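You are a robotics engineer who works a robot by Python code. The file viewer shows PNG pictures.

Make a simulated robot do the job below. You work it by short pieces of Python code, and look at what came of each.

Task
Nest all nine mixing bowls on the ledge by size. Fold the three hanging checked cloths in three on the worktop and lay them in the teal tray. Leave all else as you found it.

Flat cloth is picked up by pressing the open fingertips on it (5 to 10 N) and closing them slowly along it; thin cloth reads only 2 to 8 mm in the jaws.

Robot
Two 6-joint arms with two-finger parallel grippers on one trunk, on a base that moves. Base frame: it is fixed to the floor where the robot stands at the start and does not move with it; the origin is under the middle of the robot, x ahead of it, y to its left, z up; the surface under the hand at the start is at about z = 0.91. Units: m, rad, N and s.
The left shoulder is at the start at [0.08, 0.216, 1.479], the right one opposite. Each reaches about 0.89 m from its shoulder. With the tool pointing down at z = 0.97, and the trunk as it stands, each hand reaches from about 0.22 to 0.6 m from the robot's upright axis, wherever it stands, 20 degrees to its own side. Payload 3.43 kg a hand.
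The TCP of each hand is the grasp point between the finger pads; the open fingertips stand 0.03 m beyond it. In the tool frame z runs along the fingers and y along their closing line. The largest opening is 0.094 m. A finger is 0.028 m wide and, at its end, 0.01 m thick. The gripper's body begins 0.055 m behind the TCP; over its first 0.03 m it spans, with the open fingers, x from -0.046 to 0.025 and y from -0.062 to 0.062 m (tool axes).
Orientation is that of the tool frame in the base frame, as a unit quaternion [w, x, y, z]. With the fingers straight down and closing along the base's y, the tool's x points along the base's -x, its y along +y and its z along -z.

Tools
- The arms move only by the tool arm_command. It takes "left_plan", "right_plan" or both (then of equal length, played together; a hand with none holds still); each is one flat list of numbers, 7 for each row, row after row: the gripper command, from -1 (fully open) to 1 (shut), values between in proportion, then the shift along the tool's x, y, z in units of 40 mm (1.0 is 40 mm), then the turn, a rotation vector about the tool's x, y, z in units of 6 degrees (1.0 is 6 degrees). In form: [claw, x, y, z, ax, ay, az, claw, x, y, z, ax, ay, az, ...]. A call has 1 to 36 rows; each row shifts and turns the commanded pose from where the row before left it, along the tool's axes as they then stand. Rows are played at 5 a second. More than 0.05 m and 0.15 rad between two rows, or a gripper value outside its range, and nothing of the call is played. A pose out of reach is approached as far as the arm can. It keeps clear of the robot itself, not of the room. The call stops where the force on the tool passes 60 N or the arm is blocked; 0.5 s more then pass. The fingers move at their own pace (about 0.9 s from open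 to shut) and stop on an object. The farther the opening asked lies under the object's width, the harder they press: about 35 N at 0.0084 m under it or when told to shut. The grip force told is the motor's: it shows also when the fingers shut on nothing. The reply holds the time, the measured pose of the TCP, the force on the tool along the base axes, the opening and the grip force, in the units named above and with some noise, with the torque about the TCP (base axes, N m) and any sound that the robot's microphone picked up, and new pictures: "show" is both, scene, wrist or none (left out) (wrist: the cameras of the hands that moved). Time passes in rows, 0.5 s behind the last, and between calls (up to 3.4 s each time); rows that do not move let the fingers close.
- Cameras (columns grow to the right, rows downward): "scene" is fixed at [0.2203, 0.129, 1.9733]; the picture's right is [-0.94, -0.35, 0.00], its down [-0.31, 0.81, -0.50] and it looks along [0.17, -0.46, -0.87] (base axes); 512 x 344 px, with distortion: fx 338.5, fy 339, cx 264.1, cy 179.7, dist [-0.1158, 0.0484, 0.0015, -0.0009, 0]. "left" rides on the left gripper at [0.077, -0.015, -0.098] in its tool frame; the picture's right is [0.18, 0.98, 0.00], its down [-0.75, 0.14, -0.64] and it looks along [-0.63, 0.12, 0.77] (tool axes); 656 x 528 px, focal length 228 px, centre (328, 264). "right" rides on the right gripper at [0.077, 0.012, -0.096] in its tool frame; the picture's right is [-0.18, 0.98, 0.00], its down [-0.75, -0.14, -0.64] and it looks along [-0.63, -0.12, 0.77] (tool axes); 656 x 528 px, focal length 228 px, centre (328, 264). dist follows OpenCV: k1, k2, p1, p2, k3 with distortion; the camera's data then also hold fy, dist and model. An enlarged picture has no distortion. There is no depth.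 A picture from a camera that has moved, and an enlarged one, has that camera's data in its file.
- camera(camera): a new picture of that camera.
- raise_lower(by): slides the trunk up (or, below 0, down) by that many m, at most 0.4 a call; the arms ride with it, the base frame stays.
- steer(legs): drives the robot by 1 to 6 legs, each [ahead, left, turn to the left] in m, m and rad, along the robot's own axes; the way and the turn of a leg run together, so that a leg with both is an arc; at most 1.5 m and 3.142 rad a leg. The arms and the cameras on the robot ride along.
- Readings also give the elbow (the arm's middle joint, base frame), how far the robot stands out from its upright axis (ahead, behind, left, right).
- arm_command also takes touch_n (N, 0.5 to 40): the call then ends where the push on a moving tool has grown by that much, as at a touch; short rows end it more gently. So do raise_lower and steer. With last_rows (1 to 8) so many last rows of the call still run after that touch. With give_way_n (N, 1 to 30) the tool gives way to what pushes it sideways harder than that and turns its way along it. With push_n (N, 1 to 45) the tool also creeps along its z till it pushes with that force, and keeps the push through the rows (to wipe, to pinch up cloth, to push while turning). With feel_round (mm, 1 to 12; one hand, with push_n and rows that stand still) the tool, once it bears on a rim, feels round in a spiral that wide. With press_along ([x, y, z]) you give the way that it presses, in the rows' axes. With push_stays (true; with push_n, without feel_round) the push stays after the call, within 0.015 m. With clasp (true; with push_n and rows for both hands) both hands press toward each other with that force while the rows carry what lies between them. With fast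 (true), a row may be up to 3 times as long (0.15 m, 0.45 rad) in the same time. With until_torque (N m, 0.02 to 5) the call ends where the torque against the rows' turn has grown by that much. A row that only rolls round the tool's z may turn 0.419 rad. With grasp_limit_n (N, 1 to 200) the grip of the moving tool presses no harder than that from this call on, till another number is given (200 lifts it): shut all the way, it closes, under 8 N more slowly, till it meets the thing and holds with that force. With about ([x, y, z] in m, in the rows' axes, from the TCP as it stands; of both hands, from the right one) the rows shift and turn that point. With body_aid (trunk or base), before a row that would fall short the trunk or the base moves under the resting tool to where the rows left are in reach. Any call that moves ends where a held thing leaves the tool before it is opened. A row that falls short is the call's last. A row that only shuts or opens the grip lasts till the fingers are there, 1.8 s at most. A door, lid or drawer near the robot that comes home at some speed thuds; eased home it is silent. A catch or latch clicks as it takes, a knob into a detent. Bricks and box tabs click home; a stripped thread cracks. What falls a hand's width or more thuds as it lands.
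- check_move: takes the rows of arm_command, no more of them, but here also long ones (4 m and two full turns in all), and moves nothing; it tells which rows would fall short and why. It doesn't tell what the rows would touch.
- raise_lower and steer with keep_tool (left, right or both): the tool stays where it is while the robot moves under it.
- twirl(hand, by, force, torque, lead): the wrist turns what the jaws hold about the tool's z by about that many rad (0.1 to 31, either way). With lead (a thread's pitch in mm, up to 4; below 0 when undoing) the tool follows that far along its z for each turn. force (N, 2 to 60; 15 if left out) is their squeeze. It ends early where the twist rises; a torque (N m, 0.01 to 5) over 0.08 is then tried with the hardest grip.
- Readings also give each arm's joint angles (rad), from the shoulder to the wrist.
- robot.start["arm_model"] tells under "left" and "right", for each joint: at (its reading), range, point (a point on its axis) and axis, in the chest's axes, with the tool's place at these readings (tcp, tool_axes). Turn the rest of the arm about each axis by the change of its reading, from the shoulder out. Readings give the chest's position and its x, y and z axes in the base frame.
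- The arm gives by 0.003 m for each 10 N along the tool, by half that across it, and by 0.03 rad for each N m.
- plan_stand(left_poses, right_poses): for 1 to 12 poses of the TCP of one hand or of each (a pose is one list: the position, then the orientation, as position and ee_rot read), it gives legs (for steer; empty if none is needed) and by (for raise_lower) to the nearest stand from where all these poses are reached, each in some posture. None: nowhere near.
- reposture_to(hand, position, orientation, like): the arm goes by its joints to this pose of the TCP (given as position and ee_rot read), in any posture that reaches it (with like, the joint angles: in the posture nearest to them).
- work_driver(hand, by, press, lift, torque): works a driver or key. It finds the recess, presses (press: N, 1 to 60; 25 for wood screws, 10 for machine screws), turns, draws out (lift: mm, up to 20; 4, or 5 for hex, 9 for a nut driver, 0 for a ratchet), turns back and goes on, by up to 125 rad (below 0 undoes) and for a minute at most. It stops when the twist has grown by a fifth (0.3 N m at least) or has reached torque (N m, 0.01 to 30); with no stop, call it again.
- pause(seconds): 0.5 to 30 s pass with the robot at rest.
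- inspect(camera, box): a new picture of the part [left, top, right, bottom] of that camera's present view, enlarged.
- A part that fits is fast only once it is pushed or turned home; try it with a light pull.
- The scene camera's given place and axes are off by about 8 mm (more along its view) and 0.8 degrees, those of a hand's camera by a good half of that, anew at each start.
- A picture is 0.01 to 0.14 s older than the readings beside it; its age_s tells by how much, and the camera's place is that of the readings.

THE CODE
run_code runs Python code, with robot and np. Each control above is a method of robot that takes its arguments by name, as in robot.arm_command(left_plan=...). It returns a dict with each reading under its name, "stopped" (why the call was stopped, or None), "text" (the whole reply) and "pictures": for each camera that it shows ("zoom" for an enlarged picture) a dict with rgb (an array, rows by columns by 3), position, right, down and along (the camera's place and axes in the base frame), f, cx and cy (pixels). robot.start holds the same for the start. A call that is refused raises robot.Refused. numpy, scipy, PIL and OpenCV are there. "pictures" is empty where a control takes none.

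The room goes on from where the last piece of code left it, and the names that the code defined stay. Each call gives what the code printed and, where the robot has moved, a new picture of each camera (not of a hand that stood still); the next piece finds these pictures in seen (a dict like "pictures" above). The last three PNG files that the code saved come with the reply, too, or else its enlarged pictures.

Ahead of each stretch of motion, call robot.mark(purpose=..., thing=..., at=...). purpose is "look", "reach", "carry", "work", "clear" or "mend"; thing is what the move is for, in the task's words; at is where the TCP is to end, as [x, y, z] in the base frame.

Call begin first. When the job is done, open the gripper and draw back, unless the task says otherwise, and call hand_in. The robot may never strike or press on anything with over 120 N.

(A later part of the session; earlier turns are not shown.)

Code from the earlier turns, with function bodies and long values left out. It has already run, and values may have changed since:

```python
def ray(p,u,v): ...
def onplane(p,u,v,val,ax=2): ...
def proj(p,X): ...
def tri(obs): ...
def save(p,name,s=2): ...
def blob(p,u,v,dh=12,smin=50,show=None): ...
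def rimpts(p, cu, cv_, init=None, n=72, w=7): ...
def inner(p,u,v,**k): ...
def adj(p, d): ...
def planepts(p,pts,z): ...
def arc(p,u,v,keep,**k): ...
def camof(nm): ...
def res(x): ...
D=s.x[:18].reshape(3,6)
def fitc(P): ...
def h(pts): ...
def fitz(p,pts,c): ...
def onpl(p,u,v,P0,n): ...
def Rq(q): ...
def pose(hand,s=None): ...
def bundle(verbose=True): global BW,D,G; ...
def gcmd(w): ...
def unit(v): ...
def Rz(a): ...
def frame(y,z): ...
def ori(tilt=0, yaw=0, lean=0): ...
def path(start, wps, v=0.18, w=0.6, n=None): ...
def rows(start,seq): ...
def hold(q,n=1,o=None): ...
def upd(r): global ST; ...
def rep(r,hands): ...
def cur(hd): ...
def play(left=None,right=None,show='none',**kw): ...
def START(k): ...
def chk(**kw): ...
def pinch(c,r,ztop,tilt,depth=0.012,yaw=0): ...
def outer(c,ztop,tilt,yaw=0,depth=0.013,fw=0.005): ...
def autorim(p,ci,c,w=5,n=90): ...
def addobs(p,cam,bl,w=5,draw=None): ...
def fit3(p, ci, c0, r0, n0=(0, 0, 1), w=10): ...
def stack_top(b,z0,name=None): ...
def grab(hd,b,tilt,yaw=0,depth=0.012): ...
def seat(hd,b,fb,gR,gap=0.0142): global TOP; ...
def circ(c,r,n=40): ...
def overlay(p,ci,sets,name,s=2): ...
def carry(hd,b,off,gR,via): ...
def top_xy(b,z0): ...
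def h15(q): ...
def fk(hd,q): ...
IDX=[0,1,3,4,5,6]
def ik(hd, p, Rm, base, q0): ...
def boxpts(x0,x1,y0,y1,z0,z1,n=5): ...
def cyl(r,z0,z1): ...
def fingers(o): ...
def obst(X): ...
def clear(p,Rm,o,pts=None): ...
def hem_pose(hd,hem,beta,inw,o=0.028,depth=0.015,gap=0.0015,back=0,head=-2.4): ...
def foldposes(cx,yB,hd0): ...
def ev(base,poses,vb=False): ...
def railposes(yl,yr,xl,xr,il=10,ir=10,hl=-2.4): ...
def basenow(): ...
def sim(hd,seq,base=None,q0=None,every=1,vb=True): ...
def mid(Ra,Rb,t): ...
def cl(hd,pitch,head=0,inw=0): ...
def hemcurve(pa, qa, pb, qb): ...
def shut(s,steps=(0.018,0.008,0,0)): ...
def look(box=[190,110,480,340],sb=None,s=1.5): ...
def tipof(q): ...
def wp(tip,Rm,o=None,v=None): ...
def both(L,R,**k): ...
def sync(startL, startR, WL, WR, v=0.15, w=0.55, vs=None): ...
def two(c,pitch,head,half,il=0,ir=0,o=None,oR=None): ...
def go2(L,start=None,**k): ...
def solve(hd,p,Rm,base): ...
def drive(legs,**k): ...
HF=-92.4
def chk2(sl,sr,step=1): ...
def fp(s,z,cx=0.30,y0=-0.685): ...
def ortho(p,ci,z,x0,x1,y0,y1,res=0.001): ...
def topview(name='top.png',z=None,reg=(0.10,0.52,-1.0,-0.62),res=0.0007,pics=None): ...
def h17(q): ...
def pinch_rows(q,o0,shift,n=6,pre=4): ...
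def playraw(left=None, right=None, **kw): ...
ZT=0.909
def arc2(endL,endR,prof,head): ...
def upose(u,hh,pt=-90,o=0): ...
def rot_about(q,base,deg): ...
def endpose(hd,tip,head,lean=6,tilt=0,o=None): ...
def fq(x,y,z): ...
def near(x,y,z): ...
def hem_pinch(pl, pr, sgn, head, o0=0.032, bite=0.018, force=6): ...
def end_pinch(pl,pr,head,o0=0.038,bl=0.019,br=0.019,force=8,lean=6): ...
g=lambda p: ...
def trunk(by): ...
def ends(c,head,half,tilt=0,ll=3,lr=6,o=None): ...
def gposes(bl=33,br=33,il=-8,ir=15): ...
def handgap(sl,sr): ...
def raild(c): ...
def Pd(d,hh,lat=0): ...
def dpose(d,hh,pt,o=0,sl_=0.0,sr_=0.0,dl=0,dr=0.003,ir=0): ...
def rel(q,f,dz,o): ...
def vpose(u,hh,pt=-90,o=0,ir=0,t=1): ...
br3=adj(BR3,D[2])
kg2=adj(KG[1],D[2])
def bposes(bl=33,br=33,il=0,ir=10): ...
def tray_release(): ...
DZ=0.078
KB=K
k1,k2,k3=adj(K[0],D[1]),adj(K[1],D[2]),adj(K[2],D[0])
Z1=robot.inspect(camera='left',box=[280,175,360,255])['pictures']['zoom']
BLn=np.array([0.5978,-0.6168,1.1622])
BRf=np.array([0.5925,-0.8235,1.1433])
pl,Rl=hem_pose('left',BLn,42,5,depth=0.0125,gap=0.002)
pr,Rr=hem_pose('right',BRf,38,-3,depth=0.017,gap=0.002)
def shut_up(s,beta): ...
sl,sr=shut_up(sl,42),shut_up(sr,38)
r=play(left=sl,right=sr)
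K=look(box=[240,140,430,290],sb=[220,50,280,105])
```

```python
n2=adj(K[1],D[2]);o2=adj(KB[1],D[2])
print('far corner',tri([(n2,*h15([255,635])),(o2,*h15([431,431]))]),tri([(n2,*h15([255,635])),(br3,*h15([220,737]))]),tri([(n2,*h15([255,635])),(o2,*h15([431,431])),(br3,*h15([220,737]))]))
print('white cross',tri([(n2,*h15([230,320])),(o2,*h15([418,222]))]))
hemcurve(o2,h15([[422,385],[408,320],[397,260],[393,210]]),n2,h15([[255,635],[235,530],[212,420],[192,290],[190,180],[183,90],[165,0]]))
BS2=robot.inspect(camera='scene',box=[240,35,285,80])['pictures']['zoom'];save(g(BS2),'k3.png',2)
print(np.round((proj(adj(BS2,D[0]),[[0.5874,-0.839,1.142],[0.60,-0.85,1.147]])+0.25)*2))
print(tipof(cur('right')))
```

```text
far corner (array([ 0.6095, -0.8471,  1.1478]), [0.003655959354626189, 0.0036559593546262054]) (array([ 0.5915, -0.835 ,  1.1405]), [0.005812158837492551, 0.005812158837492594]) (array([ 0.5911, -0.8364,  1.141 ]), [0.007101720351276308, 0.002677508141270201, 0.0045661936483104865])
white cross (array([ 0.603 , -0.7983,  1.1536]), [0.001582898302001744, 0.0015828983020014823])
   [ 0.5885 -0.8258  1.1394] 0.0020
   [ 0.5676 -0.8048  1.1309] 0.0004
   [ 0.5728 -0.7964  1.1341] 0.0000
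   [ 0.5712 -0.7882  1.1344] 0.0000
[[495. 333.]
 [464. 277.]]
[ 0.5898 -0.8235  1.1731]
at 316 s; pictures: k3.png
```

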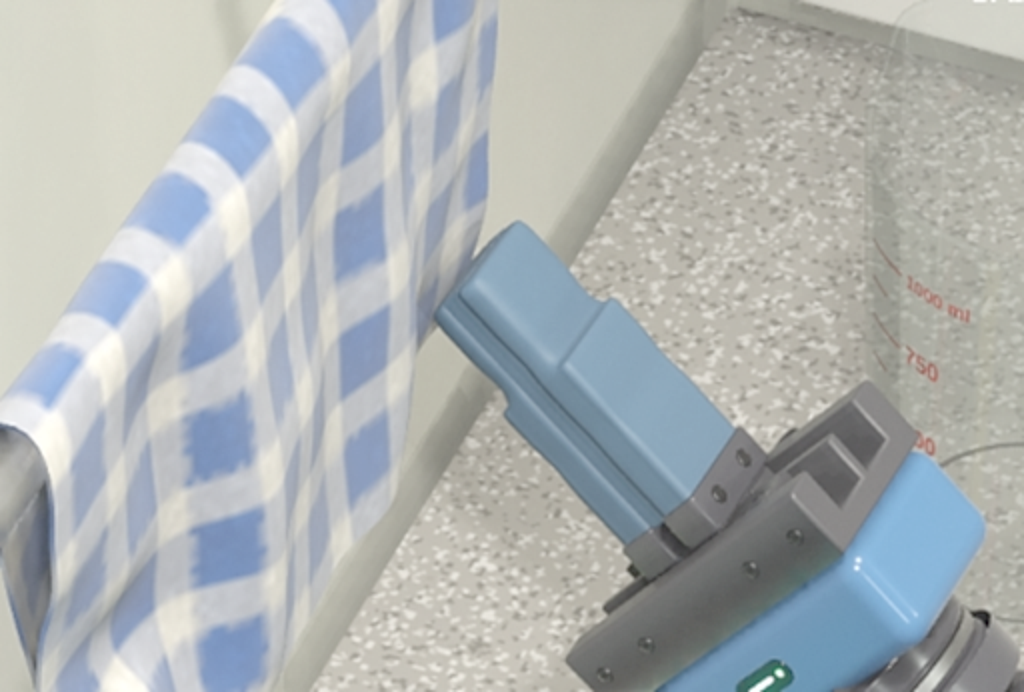

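```python
pl,Rl=hem_pose('left',BLn,38,5,depth=0.0125,gap=0.005,back=0.024);pr,Rr=hem_pose('right',BRf,35,0,o=0.03,depth=0.017,gap=0.007,back=0.032)
a,b=cur('left'),cur('right')
W=[((a[0]+[0.002,0,-0.004],a[1],0.022),(b[0]+[-0.008,0,-0.006],b[1],0.015)),((pl,Rl,0.028),(pr,Rr,0.03))]
sl,sr=go2(W,v=0.05)
sim('left',sl,vb=False);sim('right',sr,vb=False)
assert chk2(sl,sr)
robot.mark(purpose='mend',thing='blue checked cloth',at=list(map(float,sr[-1][0])))
r=play(left=sl,right=sr)
K=look(box=[240,140,430,290],sb=[215,45,285,105])
```

```text
left 5 rows; margin 0.37 step 0.03 err 0.000 {'tray': 0.036, 'arm-tray': 0.034} q end [-0.64  0.59  0.7  -2.42 -1.29  0.57]
right 5 rows; margin 0.16 step 0.04 err 0.000 {'top': 0.041, 'arm-top': 0.044} q end [ 0.19  0.54  0.73  2.59 -1.06 -0.92]
every row is in reach
left p [ 0.5603 -0.6122  1.1436] err [ 0.5105  0.3899 -0.2124] rot err 0.002 open 0.0274 grip 0.0 F [1.4, -1.1, -0.6] T [-0.13, -0.84, 0.25]
right p [ 0.5515 -0.8219  1.1243] err [ 0.4141 -0.1358  0.2577] rot err 0.008 open 0.0298 grip 0.0 F [3.0, -0.7, -1.0] T [0.04, -0.14, -0.04]
stopped None ["left joints allow a turn about the tool's z of: [3.491, -2.443]", "right joints allow a turn about the tool's z of: [3.84, -2.094]"]
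at 318 s; pictures: scene, right, left, k1.png, k2.png, k3.png
```

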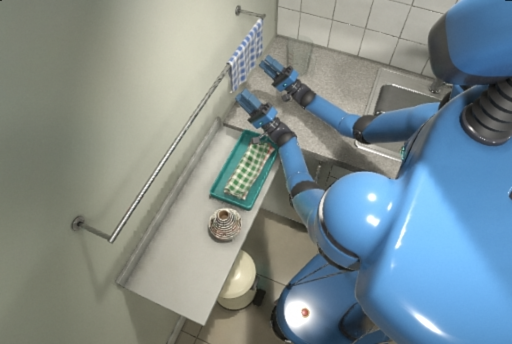

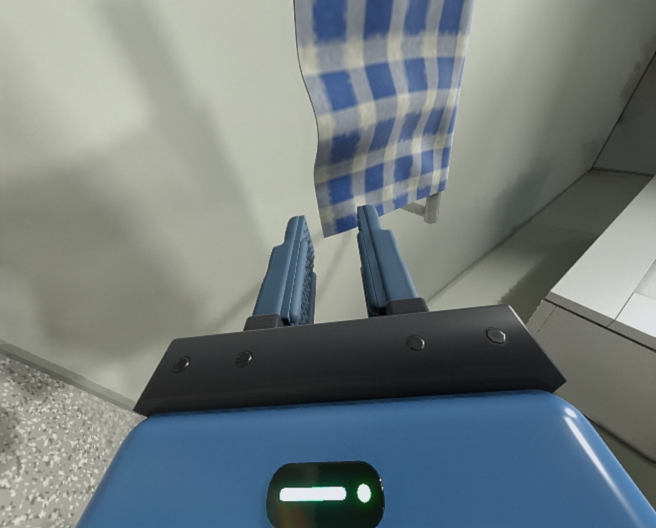

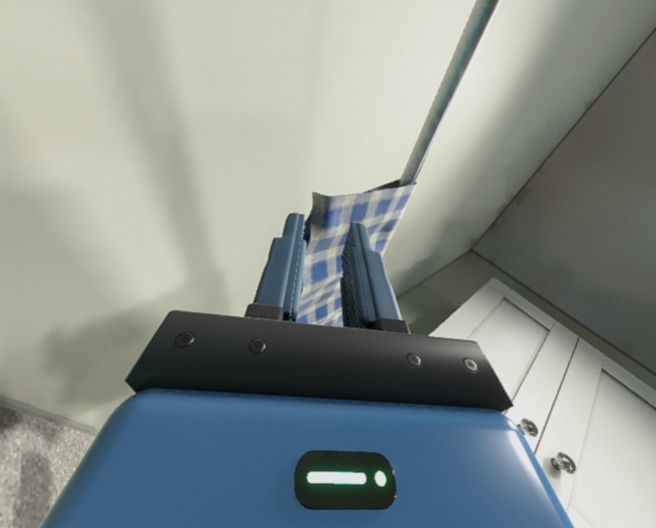

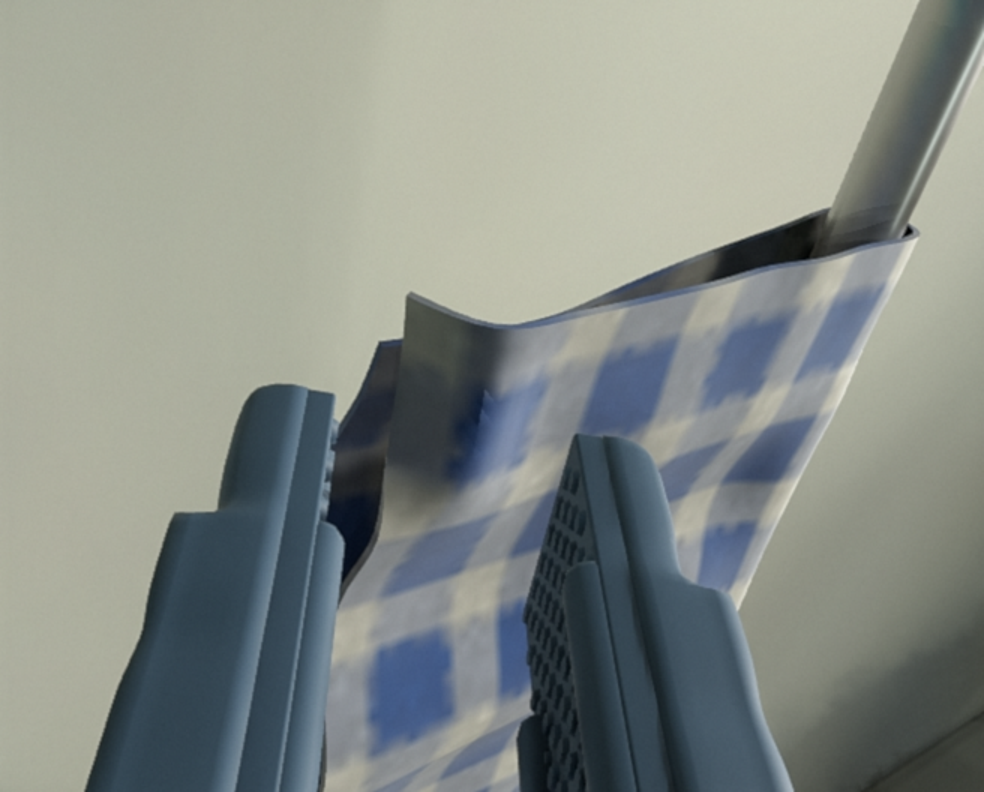

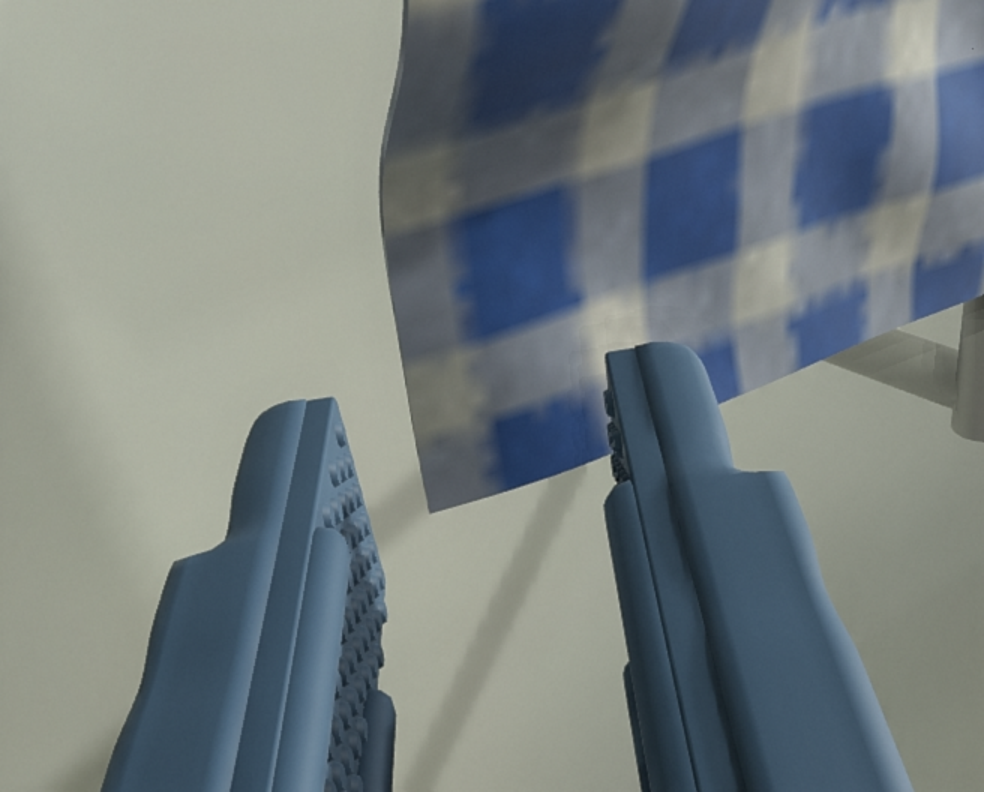

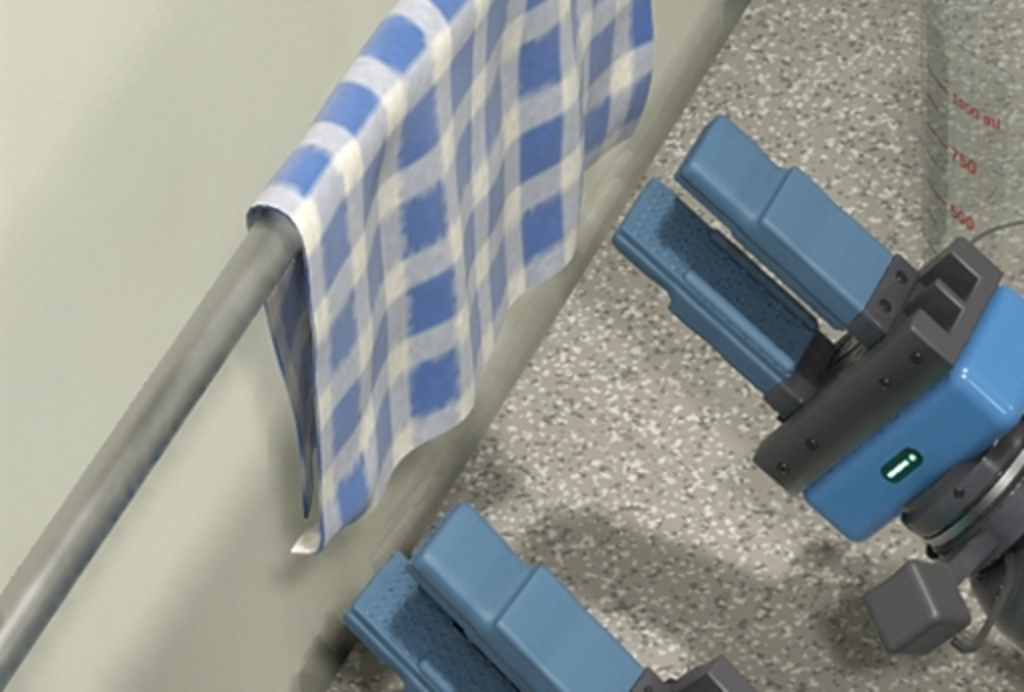

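```python
KB2=K;k1,k2,k3=adj(K[0],D[1]),adj(K[1],D[2]),adj(K[2],D[0])
print('near corner',tri([(k1,*h15([408,294])),(k3,*h([291,552]))]))
print('crease on edge',tri([(k1,*h15([503,326])),(k3,*h([321,549]))]))
print('back corner',tri([(k1,*h15([379,342])),(k3,*h([306,519]))]))
print('left hem');hemcurve(k1,h15([[381,520],[372,550],[345,590],[330,660],[325,760]]),k3,h([[345,528],[365,515],[385,490],[395,468],[415,448],[440,433],[468,418],[474,380],[490,350]]))
print('far',tri([(k2,*h15([430,513])),(k3,*h([648,112]))]),tri([(k2,*h15([430,513])),(br3,*h15([220,737]))]),tri([(k2,*h15([430,513])),(o2,*h15([431,431]))]))
print('right hem');hemcurve(k2,h15([[418,440],[405,365],[393,300],[384,235]]),br3,h15([[220,737],[218,700],[215,660],[210,625],[190,617],[155,612],[140,585]]))
hemcurve(k2,h15([[418,440],[405,365],[393,300],[384,235]]),k3,h([[648,112],[632,135],[612,150],[590,168],[582,200],[578,250]]))
```

```text
near corner (array([ 0.6087, -0.5993,  1.171 ]), [0.0008362625478976339, 0.0008362625478977075])
crease on edge (array([ 0.5974, -0.5979,  1.1776]), [0.0012886287386607153, 0.001288628738660707])
back corner (array([ 0.6109, -0.6107,  1.1716]), [0.0015237589550495644, 0.001523758955049758])
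left hem
   [ 0.5969 -0.6276  1.1647] 0.0000
   [ 0.5966 -0.633   1.164 ] 0.0000
   [ 0.5973 -0.6403  1.161 ] 0.0000
   [ 0.597  -0.6554  1.1606] 0.0000
   [ 0.591  -0.6728  1.1585] 0.0000
far (array([ 0.5914, -0.8426,  1.1444]), [0.005650953095681234, 0.005650953095681313]) (array([ 0.5894, -0.8376,  1.1405]), [0.0025031894388713844, 0.002503189438871264]) (array([ 0.6026, -0.8454,  1.1471]), [0.0010749474895546047, 0.001074947489554543])
right hem
   [ 0.5938 -0.8262  1.142 ] 0.0000
   [ 0.5963 -0.8165  1.1436] 0.0000
   [ 0.5981 -0.8084  1.1448] 0.0000
   [ 0.5983 -0.8001  1.1455] 0.0000
   [ 0.5949 -0.8269  1.1425] 0.0000
   [ 0.5971 -0.8169  1.144 ] 0.0000
   [ 0.5954 -0.8069  1.1434] 0.0000
   [ 0.5931 -0.7977  1.1428] 0.0000
at 318 s; pictures: none, as the robot has not moved
```

```python
BLn=np.array([0.597,-0.639,1.161]);BRf=np.array([0.595,-0.8255,1.1428])
def hp(hd,H_,b_,i_,o,d,gp,bk): return (*hem_pose(hd,H_,b_,i_,o=o,depth=d,gap=gp,back=bk),o)
W=[(hp('left',BLn,38,2,0.029,0.017,0.004,0.021),hp('right',BRf,37,0,0.032,0.022,0.007,0.024)),(hp('left',BLn,38,2,0.029,0.017,0.003,0),hp('right',BRf,37,0,0.032,0.022,0.005,0))]
sl,sr=go2(W,v=0.05)
sim('left',sl,vb=False);sim('right',sr,vb=False);print(handgap(sl,sr))
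assert chk2(sl,sr)
robot.mark(purpose='reach',thing='blue checked cloth',at=list(map(float,sr[-1][0])))
r=play(left=shut(sl,(0.018,0.006,0,0)),right=shut(sr,(0.019,0.006,0,0)))
K=look(box=[240,140,430,290],sb=[220,45,290,105])
```

```text
left 6 rows; margin 0.18 step 0.22 err 0.013 {'tray': 0.044, 'arm-tray': 0.034} q end [-0.64  0.87  0.22 -2.41 -1.48  0.7 ]
right 6 rows; margin 0.21 step 0.07 err 0.000 {'top': 0.041, 'arm-top': 0.045} q end [ 0.15  0.68  0.54  2.65 -1.12 -0.99]
0.04728846427790592
every row is in reach
left p [ 0.5786 -0.6352  1.1623] err [-1.1492  2.0291  0.2302] rot err 0.008 open 0.0021 grip 14.5 F [1.0, -0.7, -1.0] T [-0.13, -0.83, 0.24]
right p [ 0.5818 -0.8246  1.1469] err [-0.2024  0.3552  0.1295] rot err 0.005 open 0.0074 grip 35.2 F [0.6, 1.1, -0.8] T [0.11, -0.12, -0.22]
stopped None ["left joints allow a turn about the tool's z of: [3.665, -2.269]", "right joints allow a turn about the tool's z of: [3.84, -1.92]"]
at 331 s; pictures: scene, right, left, k1.png, k2.png, k3.png
```

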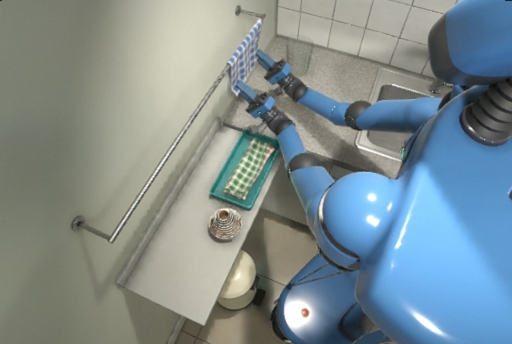

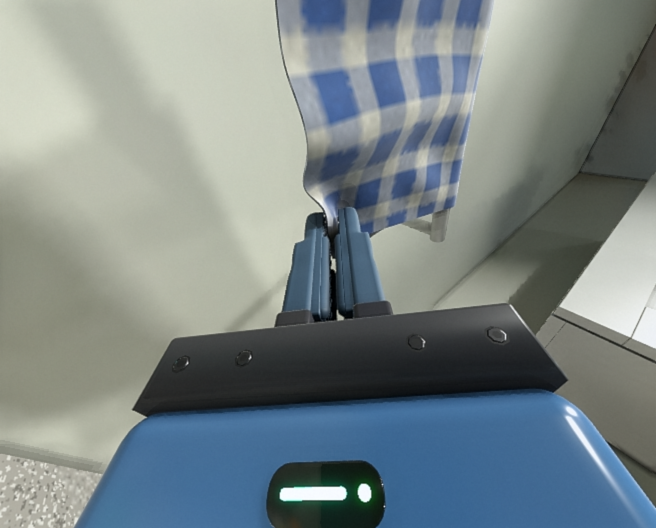

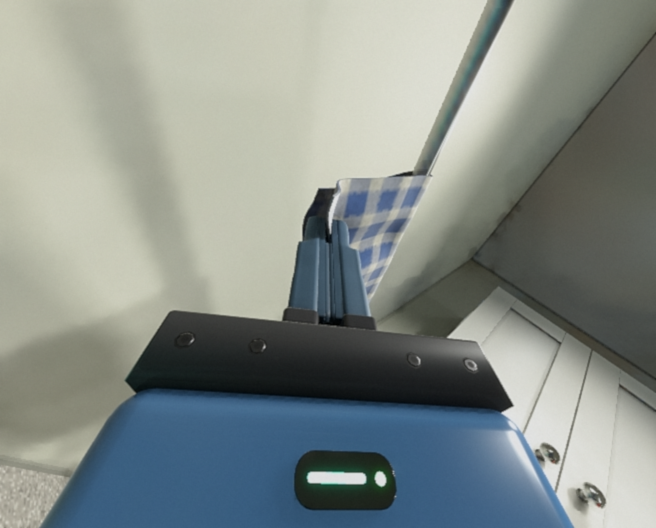

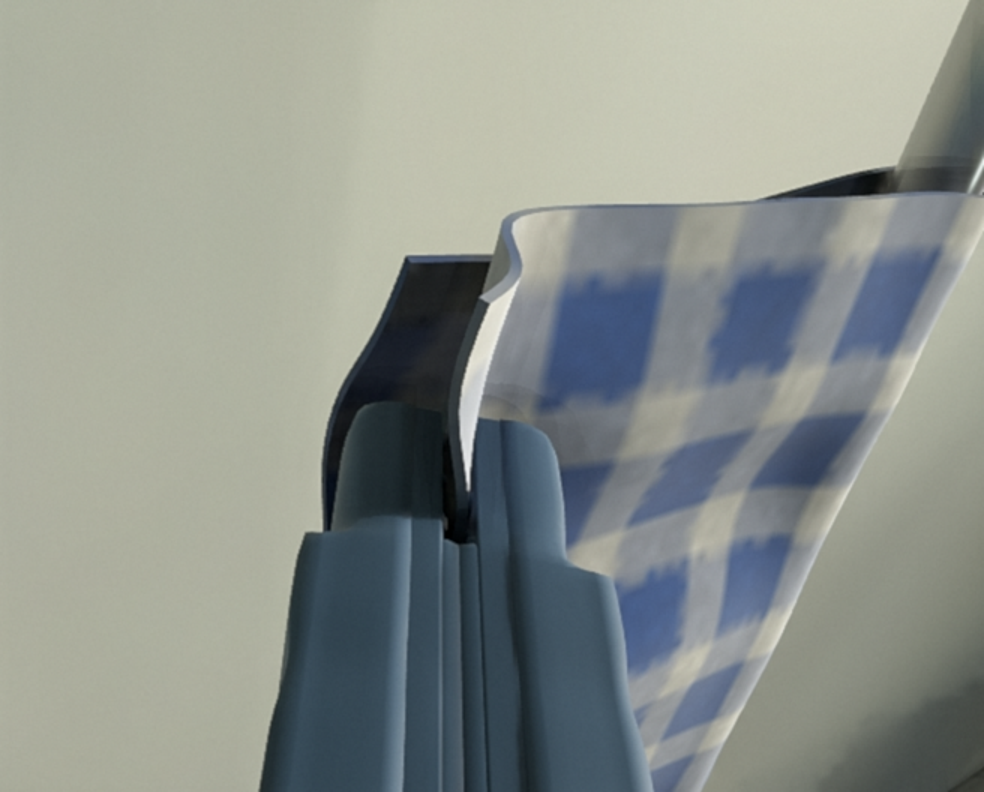

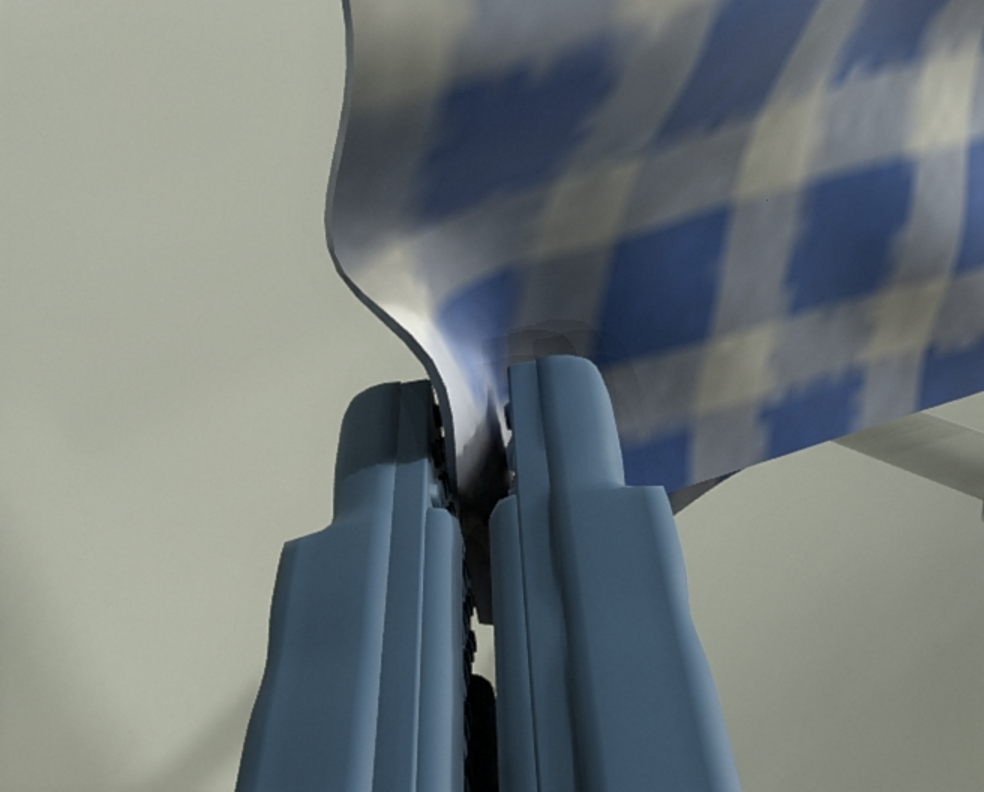

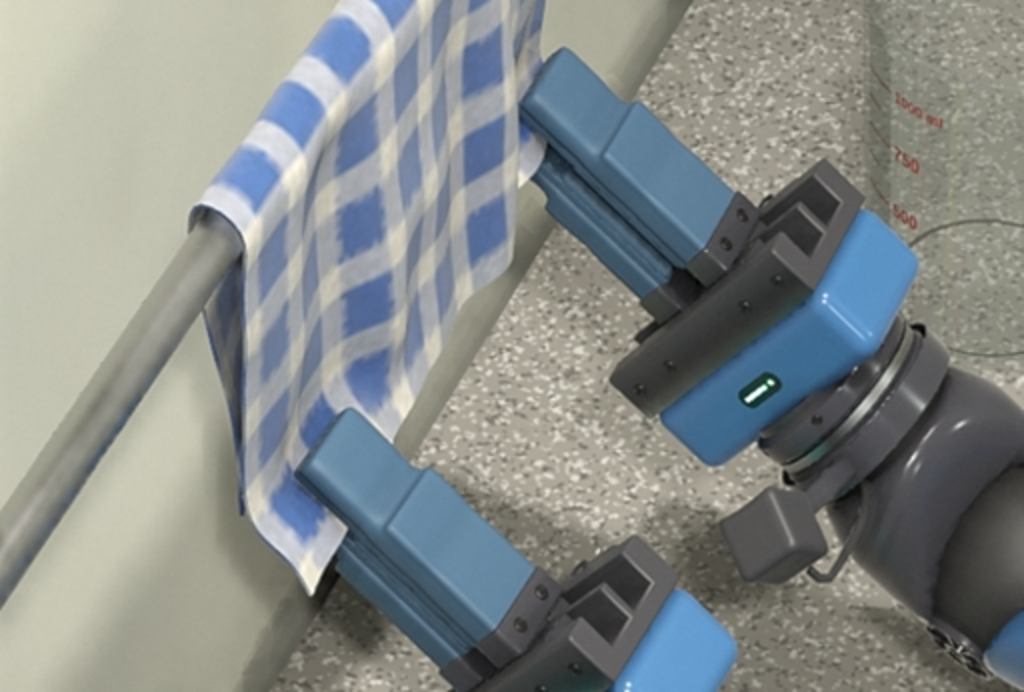

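```python
tL,tR=tipof(cur('left')),tipof(cur('right'));print(tL,tR,np.linalg.norm(tL-tR))
half=0.097;B=basenow()
for c,pt,hd_,il,ir in[((0.325,-0.775,1.225),-30,-55,0,15),((0.33,-0.77,1.225),-15,-50,-5,20),((0.32,-0.79,1.22),-35,-62,-5,20),((0.33,-0.76,1.225),-20,-45,-8,15)]:
    L=[two((0.545,-0.728,1.205),30,-4,half,0,4),two((0.45,-0.728,1.245),16,-10,half,-3,10),two((0.355,-0.735,1.245),0,-22,half,-5,15),two(c,pt,hd_,half,il,ir)]
    a,b=go2(L,v=0.12);print('---',c,pt,hd_);ql=sim('left',a,vb=False);qr=sim('right',b,vb=False);print(handgap(a,b));chk2(a,b)
    for hd,q,s in(('left',ql,a[-1]),('right',qr,b[-1])):
        o=[]
        for hh in np.linspace(B[2],-71,8):
            q,e,m,pts=ik(hd,s[0],s[1],(B[0],B[1],hh,B[3]),q);o.append((round(m,2),round(e,3),round(q[5],2)))
        print(hd,[tuple(map(float,x)) for x in o],np.round(q[IDX],2))
```

```text
[ 0.6022 -0.6374  1.1807] [ 0.6057 -0.8255  1.165 ] 0.1887302867141024
--- (0.325, -0.775, 1.225) -30 -55
left 22 rows; margin 0.49 step 0.22 err 0.000 {} q end [-0.83  0.52  1.9  -0.27 -1.4  -1.36]
right 22 rows; margin 0.00 step 0.25 err 0.132 {} q end [ 0.64  0.1   2.57  0.42 -1.66  1.53]
0.051419136725417675
left hand would fall short: row 10, 11, 12, 13 (row 10: the arm would meet the robot's body; short by 0.004 m and 0.017 rad; another posture of the arm reaches the last pose; with body_aid the robot looks for a place from which the rows are in reach)
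right hand would fall short: row 19, 20, 21 (row 19: joint 3 at its end (1 is at the shoulder); short by 0.008 m and 0.105 rad; no clear posture reaches the last pose from here; it does with the base 0.0 m ahead and 0.1 to the left; it does with the tool turned by [0.157, -0.209, 0.454] rad about the base axes; with body_aid the robot looks for a 
left [(0.61, 0.0, -1.4), (0.56, 0.0, -1.45), (0.48, 0.0, -1.49), (0.39, 0.0, -1.53), (0.31, 0.0, -1.57), (0.22, 0.0, -1.6), (0.14, 0.0, -1.63), (0.06, 0.0, -1.66)] [-0.08  0.17  2.51 -0.31 -1.66 -1.41]
right [(0.0, 0.132, -1.66), (0.0, 0.059, -1.64), (0.02, 0.0, -1.62), (0.09, 0.0, -1.59), (0.17, 0.0, -1.56), (0.25, 0.0, -1.53), (0.34, 0.0, -1.49), (0.43, 0.0, -1.45)] [-0.44  0.38  2.13  0.12 -1.45  1.64]
--- (0.33, -0.77, 1.225) -15 -50
left 19 rows; margin 0.49 step 0.23 err 0.000 {} q end [-0.92  0.39  1.91 -0.63 -1.12 -1.12]
right 19 rows; margin 0.00 step 0.25 err 0.002 {} q end [ 0.73 -0.12  2.57  0.68 -1.27  1.24]
0.05144660673397605
left hand would fall short: row 10, 11, 12, 13 (row 10: the arm would meet the robot's body; short by 0.006 m and 0.017 rad; another posture of the arm reaches the last pose; with body_aid the robot looks for a place from which the rows are in reach)
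left [(0.66, 0.0, -1.12), (0.58, 0.0, -1.16), (0.49, 0.0, -1.2), (0.41, 0.0, -1.23), (0.33, 0.0, -1.26), (0.25, 0.0, -1.28), (0.17, 0.0, -1.3), (0.09, 0.0, -1.3)] [-0.25 -0.02  2.48 -0.7  -1.3  -1.16]
right [(0.0, 0.002, -1.27), (0.04, 0.0, -1.23), (0.09, 0.0, -1.2), (0.15, 0.0, -1.18), (0.22, 0.0, -1.16), (0.3, 0.0, -1.13), (0.38, 0.0, -1.11), (0.47, 0.0, -1.08)] [-0.37  0.26  2.09  0.4  -1.08  1.37]
--- (0.32, -0.79, 1.22) -35 -62
left 23 rows; margin 0.49 step 0.22 err 0.000 {} q end [-0.83  0.61  1.77 -0.24 -1.45 -1.43]
right 23 rows; margin 0.00 step 0.25 err 0.118 {} q end [ 0.67  0.14  2.57  0.42 -1.77  1.63]
0.05140183350999242
left hand would fall short: row 11, 12, 13, 14 (row 11: the arm would meet the robot's body; short by 0.02 m and 0.07 rad; another posture of the arm reaches the last pose; with body_aid the robot looks for a place from which the rows are in reach)
right hand would fall short: row 19, 20, 21, 22 (row 19: joint 3 at its end (1 is at the shoulder); short by 0.005 m and 0.052 rad; no clear posture reaches the last pose from here; it does with the base 0.0 m ahead and 0.1 to the left; it does with the tool turned by [0.175, 0.035, 0.192] rad about the base axes; with body_aid the robot looks for a
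left [(0.56, 0.0, -1.45), (0.51, 0.0, -1.5), (0.46, 0.0, -1.54), (0.42, 0.0, -1.59), (0.37, 0.0, -1.63), (0.32, 0.0, -1.67), (0.24, 0.0, -1.71), (0.15, 0.0, -1.74)] [-0.08  0.27  2.41 -0.28 -1.74 -1.48]
right [(0.0, 0.118, -1.77), (0.0, 0.048, -1.75), (0.03, 0.0, -1.72), (0.1, 0.0, -1.69), (0.18, 0.0, -1.65), (0.26, 0.0, -1.62), (0.35, 0.0, -1.58), (0.44, 0.0, -1.54)] [-0.42  0.41  2.13  0.13 -1.54  1.72]
--- (0.33, -0.76, 1.225) -20 -45
left 19 rows; margin 0.49 step 0.22 err 0.000 {} q end [-0.98  0.44  1.9  -0.76 -1.32 -1.06]
right 19 rows; margin 0.00 step 0.25 err 0.030 {} q end [ 0.7  -0.04  2.57  0.62 -1.4   1.3 ]
0.051428220254607304
left hand would fall short: row 10, 11, 12, 13, 14 (row 10: the arm would meet the robot's body; short by 0.005 m and 0.017 rad; another posture of the arm reaches the last pose; with body_aid the robot looks for a place from which the rows are in reach)
left [(0.67, 0.0, -1.32), (0.59, 0.0, -1.36), (0.5, 0.0, -1.4), (0.42, 0.0, -1.44), (0.34, 0.0, -1.47), (0.26, 0.0, -1.49), (0.17, 0.0, -1.51), (0.1, 0.0, -1.53)] [-0.33  0.06  2.47 -0.86 -1.53 -1.14]
right [(0.0, 0.03, -1.4), (0.02, 0.0, -1.38), (0.08, 0.0, -1.35), (0.14, 0.0, -1.33), (0.22, 0.0, -1.3), (0.3, 0.0, -1.27), (0.38, 0.0, -1.24), (0.47, 0.0, -1.21)] [-0.39  0.31  2.09  0.35 -1.21  1.42]
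at 331 s; pictures: scene
```

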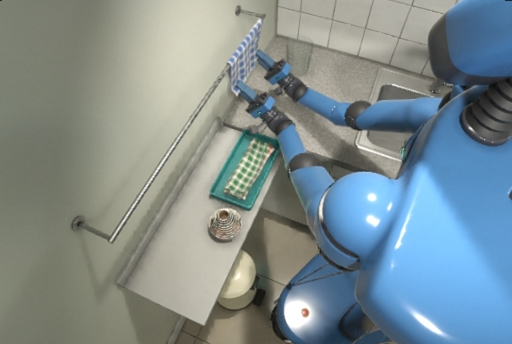

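```python
for c,pt,hd_,il,ir in[((0.335,-0.785,1.235),-15,-42,8,8),((0.335,-0.79,1.235),-22,-45,10,10),((0.33,-0.80,1.235),-25,-48,8,12)]:
    L=[two((0.545,-0.728,1.205),30,-4,half,6,3),two((0.455,-0.73,1.245),14,-11,half,16,3),two((0.365,-0.745,1.25),-4,-25,half,16,4),two(c,pt,hd_,half,il,ir)]
    a,b=go2(L,v=0.12);print('---',c,pt,hd_);ql=sim('left',a,vb=False);qr=sim('right',b,vb=False);print(handgap(a,b))
    t=robot.check_move(left_plan=rows(cur('left'),a),right_plan=rows(cur('right'),b))['text'];print([l[:130] for l in t.split('\n')])
    for hd,q,s in(('left',ql,a[-1]),('right',qr,b[-1])):
        o=[]
        for hh in np.linspace(B[2],-71,8):
            q,e,m,pts=ik(hd,s[0],s[1],(B[0],B[1],hh,B[3]),q);o.append((round(m,2),round(e,3)))
        print(hd,[tuple(map(float,x)) for x in o],np.round(q[IDX],2))
```

```text
--- (0.335, -0.785, 1.235) -15 -42
left 17 rows; margin 0.48 step 0.26 err 0.000 {} q end [-0.89  0.39  1.94 -0.5  -1.1  -1.16]
right 17 rows; margin 0.03 step 0.25 err 0.000 {} q end [ 0.66 -0.03  2.53  0.52 -1.27  1.3 ]
0.052688048823298146
['every row is in reach']
left [(0.62, 0.0), (0.54, 0.0), (0.46, 0.0), (0.37, 0.0), (0.29, 0.0), (0.21, 0.0), (0.13, 0.0), (0.05, 0.0)] [-0.2  -0.01  2.51 -0.56 -1.28 -1.2 ]
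right [(0.03, 0.0), (0.08, 0.0), (0.14, 0.0), (0.2, 0.0), (0.28, 0.0), (0.36, 0.0), (0.45, 0.0), (0.54, 0.0)] [-0.39  0.34  2.03  0.28 -1.08  1.4 ]
--- (0.335, -0.79, 1.235) -22 -45
left 18 rows; margin 0.48 step 0.26 err 0.000 {} q end [-0.84  0.45  1.94 -0.3  -1.23 -1.28]
right 18 rows; margin 0.01 step 0.25 err 0.000 {} q end [ 0.65  0.06  2.55  0.46 -1.48  1.4 ]
0.05268223528165131
['every row is in reach']
left [(0.63, 0.0), (0.54, 0.0), (0.46, 0.0), (0.37, 0.0), (0.28, 0.0), (0.2, 0.0), (0.12, 0.0), (0.04, 0.0)] [-0.1   0.08  2.53 -0.34 -1.45 -1.32]
right [(0.01, 0.0), (0.06, 0.0), (0.12, 0.0), (0.19, 0.0), (0.27, 0.0), (0.35, 0.0), (0.44, 0.0), (0.54, 0.0)] [-0.4   0.4   2.03  0.24 -1.26  1.47]
--- (0.33, -0.8, 1.235) -25 -48
left 18 rows; margin 0.49 step 0.26 err 0.000 {} q end [-0.84  0.51  1.88 -0.27 -1.28 -1.3 ]
right 18 rows; margin 0.02 step 0.26 err 0.000 {} q end [ 0.67  0.1   2.55  0.46 -1.56  1.44]
0.05276548268197849
['every row is in reach']
left [(0.68, 0.0), (0.59, 0.0), (0.5, 0.0), (0.41, 0.0), (0.32, 0.0), (0.24, 0.0), (0.15, 0.0), (0.07, 0.0)] [-0.1   0.15  2.49 -0.31 -1.53 -1.34]
right [(0.02, 0.0), (0.06, 0.0), (0.12, 0.0), (0.19, 0.0), (0.27, 0.0), (0.35, 0.0), (0.44, 0.0), (0.54, 0.0)] [-0.38  0.42  2.03  0.24 -1.33  1.5 ]
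at 331 s; pictures: scene
```

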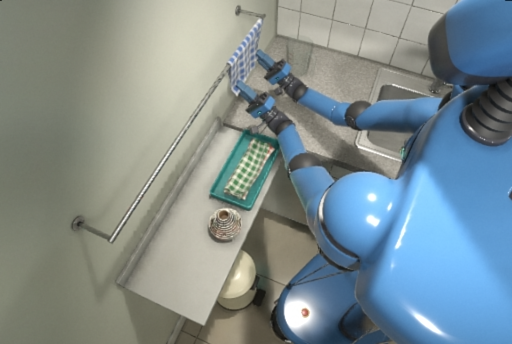

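```python
c=(0.335,-0.808,1.232)
L=[two((0.545,-0.729,1.205),30,-4,half,6,3),two((0.455,-0.732,1.235),14,-9,half,18,2),two((0.347,-0.752,1.232),-2,-19,half,23,-2),two(c,-15,-45,half,6,7)]
sl,sr=go2(L,v=0.11);ql=sim('left',sl,vb=False);qr=sim('right',sr,vb=False);print(handgap(sl,sr))
ok=chk2(sl,sr)
for hd,q,s in(('left',ql,sl[-1]),('right',qr,sr[-1])):
    o=[]
    for hh in np.linspace(B[2],-71,8):
        q,e,m,pts=ik(hd,s[0],s[1],(B[0],B[1],hh,B[3]),q);o.append((round(m,2),round(e,3)))
    print(hd,[tuple(map(float,x)) for x in o],np.round(q[IDX],2))
assert ok and handgap(sl,sr)>0.03
robot.mark(purpose='carry',thing='blue checked cloth',at=list(map(float,sr[-1][0])))
r=play(left=sl,right=sr)
```

```text
left 19 rows; margin 0.48 step 0.25 err 0.000 {} q end [-0.89  0.44  1.84 -0.49 -1.06 -1.16]
right 19 rows; margin 0.06 step 0.24 err 0.000 {} q end [ 0.65 -0.02  2.51  0.44 -1.24  1.33]
0.05254772866881238
left hand would fall short: row 14 (row 14: the arm would meet the robot's body; short by 0.011 m and 0.07 rad; another posture of the arm reaches the last pose; with body_aid the robot looks for a place from which the rows are in reach)
left [(0.72, 0.0), (0.63, 0.0), (0.55, 0.0), (0.46, 0.0), (0.37, 0.0), (0.29, 0.0), (0.21, 0.0), (0.13, 0.0)] [-0.18  0.04  2.44 -0.54 -1.26 -1.21]
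right [(0.06, 0.0), (0.11, 0.0), (0.17, 0.0), (0.23, 0.0), (0.31, 0.0), (0.39, 0.0), (0.48, 0.0), (0.57, 0.0)] [-0.39  0.35  1.99  0.21 -1.05  1.45]
Traceback (most recent call last):
  File "code143", line 11, in <module>
    assert ok and handgap(sl,sr)>0.03
           ^^^^^^^^^^^^^^^^^^^^^^^^^^
AssertionError
at 331 s; pictures: scene
```

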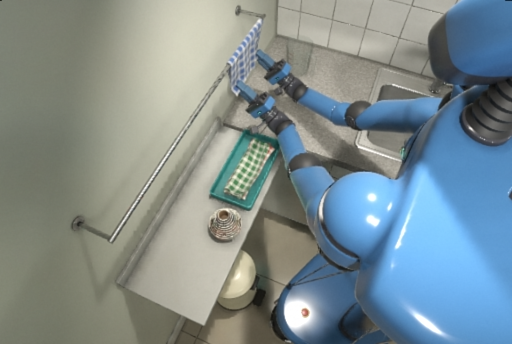

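```python
for il3,x3,y3 in((28,0.349,-0.758),(31,0.352,-0.764),(33,0.355,-0.77)):
    L=[two((0.545,-0.729,1.205),30,-4,half,7,3),two((0.455,-0.734,1.235),14,-9,half,21,2),two((x3,y3,1.232),-3,-20,half,il3,-2),two(c,-15,-45,half,9,7)]
    sl,sr=go2(L,v=0.11);ok=chk2(sl,sr)
    if ok: break
ql=sim('left',sl,vb=False);qr=sim('right',sr,vb=False);print(il3,handgap(sl,sr))
assert ok and handgap(sl,sr)>0.03
robot.mark(purpose='carry',thing='blue checked cloth',at=list(map(float,sr[-1][0])))
r=play(left=sl,right=sr)
```

```text
every row is in reach
left 19 rows; margin 0.48 step 0.25 err 0.000 {} q end [-0.87  0.43  1.86 -0.41 -1.03 -1.21]
right 19 rows; margin 0.06 step 0.24 err 0.000 {} q end [ 0.65 -0.02  2.51  0.44 -1.24  1.33]
28 0.05280351682926354
left p [ 0.3854 -0.7165  1.2398] err [-1.2697 -0.6459  0.131 ] rot err 0.007 open 0.0019 grip 14.3 F [0.6, 2.4, 0.6] T [-0.04, -0.17, -0.52]
right p [ 0.244  -0.858   1.2396] err [ 0.5122  0.8369 -0.1067] rot err 0.006 open 0.0019 grip 35.1 F [-1.6, -0.6, -1.8] T [-0.01, -0.16, 0.04]
stopped None ["left joints allow a turn about the tool's z of: [1.745, -4.189]", "right joints allow a turn about the tool's z of: [1.571, -4.189]"]
at 336 s; pictures: scene, right, left
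```

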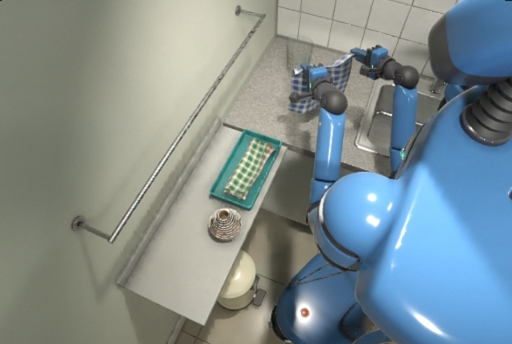

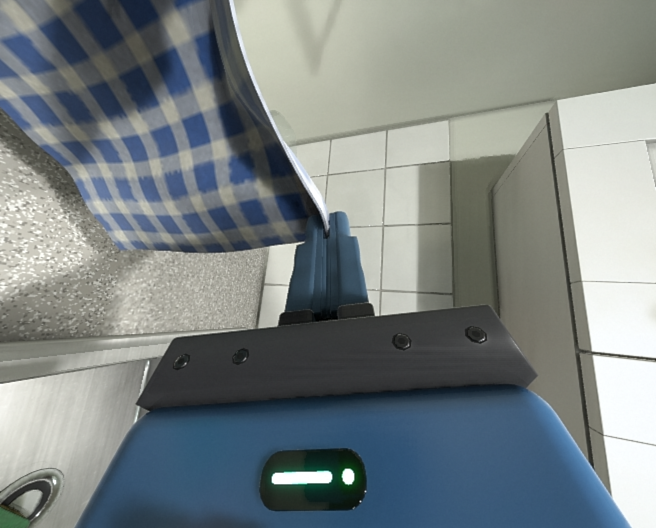

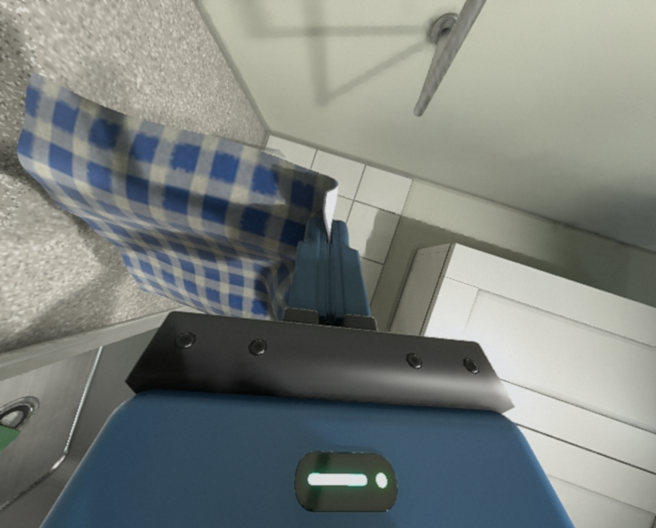

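```python
half=0.099;H0_=np.array([0.306,-0.880,ZT])
L1=[two(Pd(-0.002,0.268),-46,HF,half,0,12)]
robot.mark(purpose='carry',thing='blue checked cloth',at=list(map(float,L1[-1][1][0])))
r=drive([[0,0,np.radians(-71-basenow()[2])]],keep_tool='both')
assert r['left_opening']>0.0012 and r['right_opening']>0.0012 and not r['stopped']
L1=[two((0.32,-0.845,1.207),-30,-69,half,4,10)]+L1
sl,sr=go2(L1,v=0.14,w=0.5);sim('left',sl,vb=False);sim('right',sr,vb=False)
assert chk2(sl,sr)
r=play(left=sl,right=sr)
```

```text
None [-0.0132, -0.2843, -1.233] [ -0.009   -0.2835 -70.641    1.4249] [ 0.388  -0.7139  1.2392] [ 0.2477 -0.857   1.2392] 0.0019 0.0019
['stands out: [0.66, 0.4, 0.35, 0.38]']
left 11 rows; margin 0.12 step 0.13 err 0.000 {} q end [ 0.07  0.58  1.8   0.31 -1.66 -1.88]
right 11 rows; margin 0.29 step 0.10 err 0.000 {} q end [-0.55  0.52  1.89 -0.44 -1.71  2.19]
every row is in reach
left p [ 0.405  -0.8646  1.1984] err [-0.7021  0.7225 -0.1802] rot err 0.004 open 0.0019 grip 14.5 F [1.1, -0.3, -1.6] T [-0.21, -0.09, -0.36]
right p [ 0.2015 -0.8571  1.1985] err [-0.1248  0.1249  0.3914] rot err 0.003 open 0.0019 grip 34.7 F [-1.0, 1.7, -0.6] T [-0.07, 0.04, 0.08]
stopped None ["left joints allow a turn about the tool's z of: [1.047, -4.887]", "right joints allow a turn about the tool's z of: [0.698, -5.061]"]
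at 346 s; pictures: scene, right, left
```

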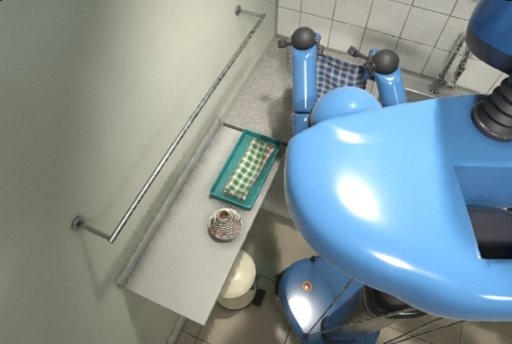

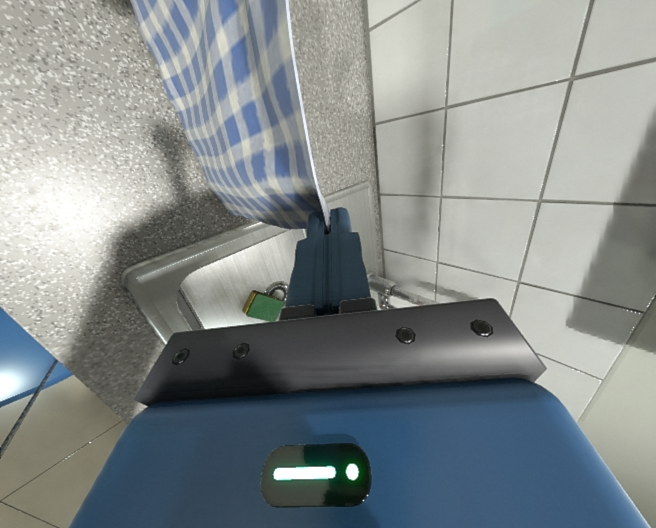

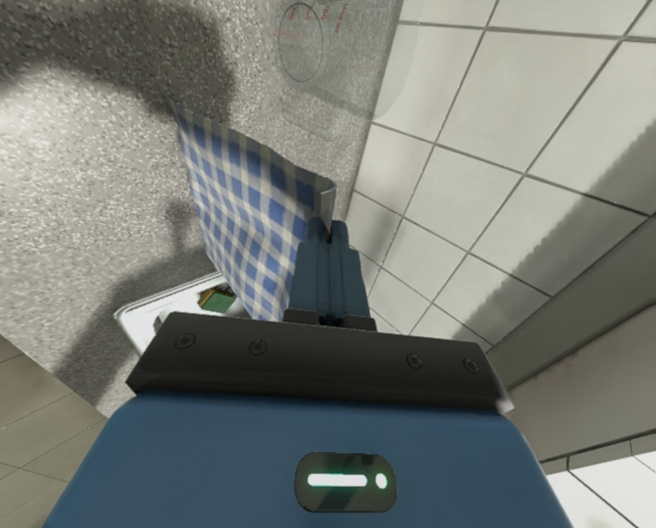

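```python
pL=adj(seen['left'],D[1]);pR=adj(seen['right'],D[2])
print(onplane(pL,172,104,0.94),onplane(pL,222,272,0.94))
L2=[two(Pd(0.029,0.237),-48,HF,half,0,12),two(Pd(0.08,0.184),-53,HF,half,0,10),two(Pd(0.138,0.12),-60,HF,half,0,6),two(Pd(0.190,0.065),-70,HF,half,0,3)]
sl,sr=go2(L2,v=0.10);sim('left',sl,vb=False);sim('right',sr,vb=False)
assert chk2(sl,sr)
robot.mark(purpose='work',thing='blue checked cloth',at=list(map(float,sr[-1][0])))
r=play(left=sl,right=sr)
TP=topview(reg=(0.12,0.54,-0.95,-0.60))
```

```text
[ 0.4326 -0.882   0.94  ] [ 0.178  -0.8964  0.94  ]
left 15 rows; margin 0.22 step 0.04 err 0.000 {'tray': 0.048} q end [ 0.2   0.14  1.95  0.19 -1.78 -2.08]
right 15 rows; margin 0.17 step 0.04 err 0.000 {} q end [-0.81  0.26  1.78 -0.31 -1.84  2.64]
every row is in reach
left p [ 0.414  -0.6837  1.0026] err [0.7008 0.3607 0.4092] rot err 0.003 open 0.0019 grip 14.3 F [0.9, -1.1, -1.6] T [0.06, 0.02, -0.26]
right p [ 0.2135 -0.6751  1.0021] err [-0.4036  0.6177 -0.0521] rot err 0.006 open 0.0019 grip 35.1 F [-2.1, 1.7, -0.8] T [-0.25, -0.34, 0.03]
stopped None ["left joints allow a turn about the tool's z of: [0.873, -5.061]", "right joints allow a turn about the tool's z of: [0.349, -5.585]"]
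at 352 s; pictures: scene, right, left, top.png
```

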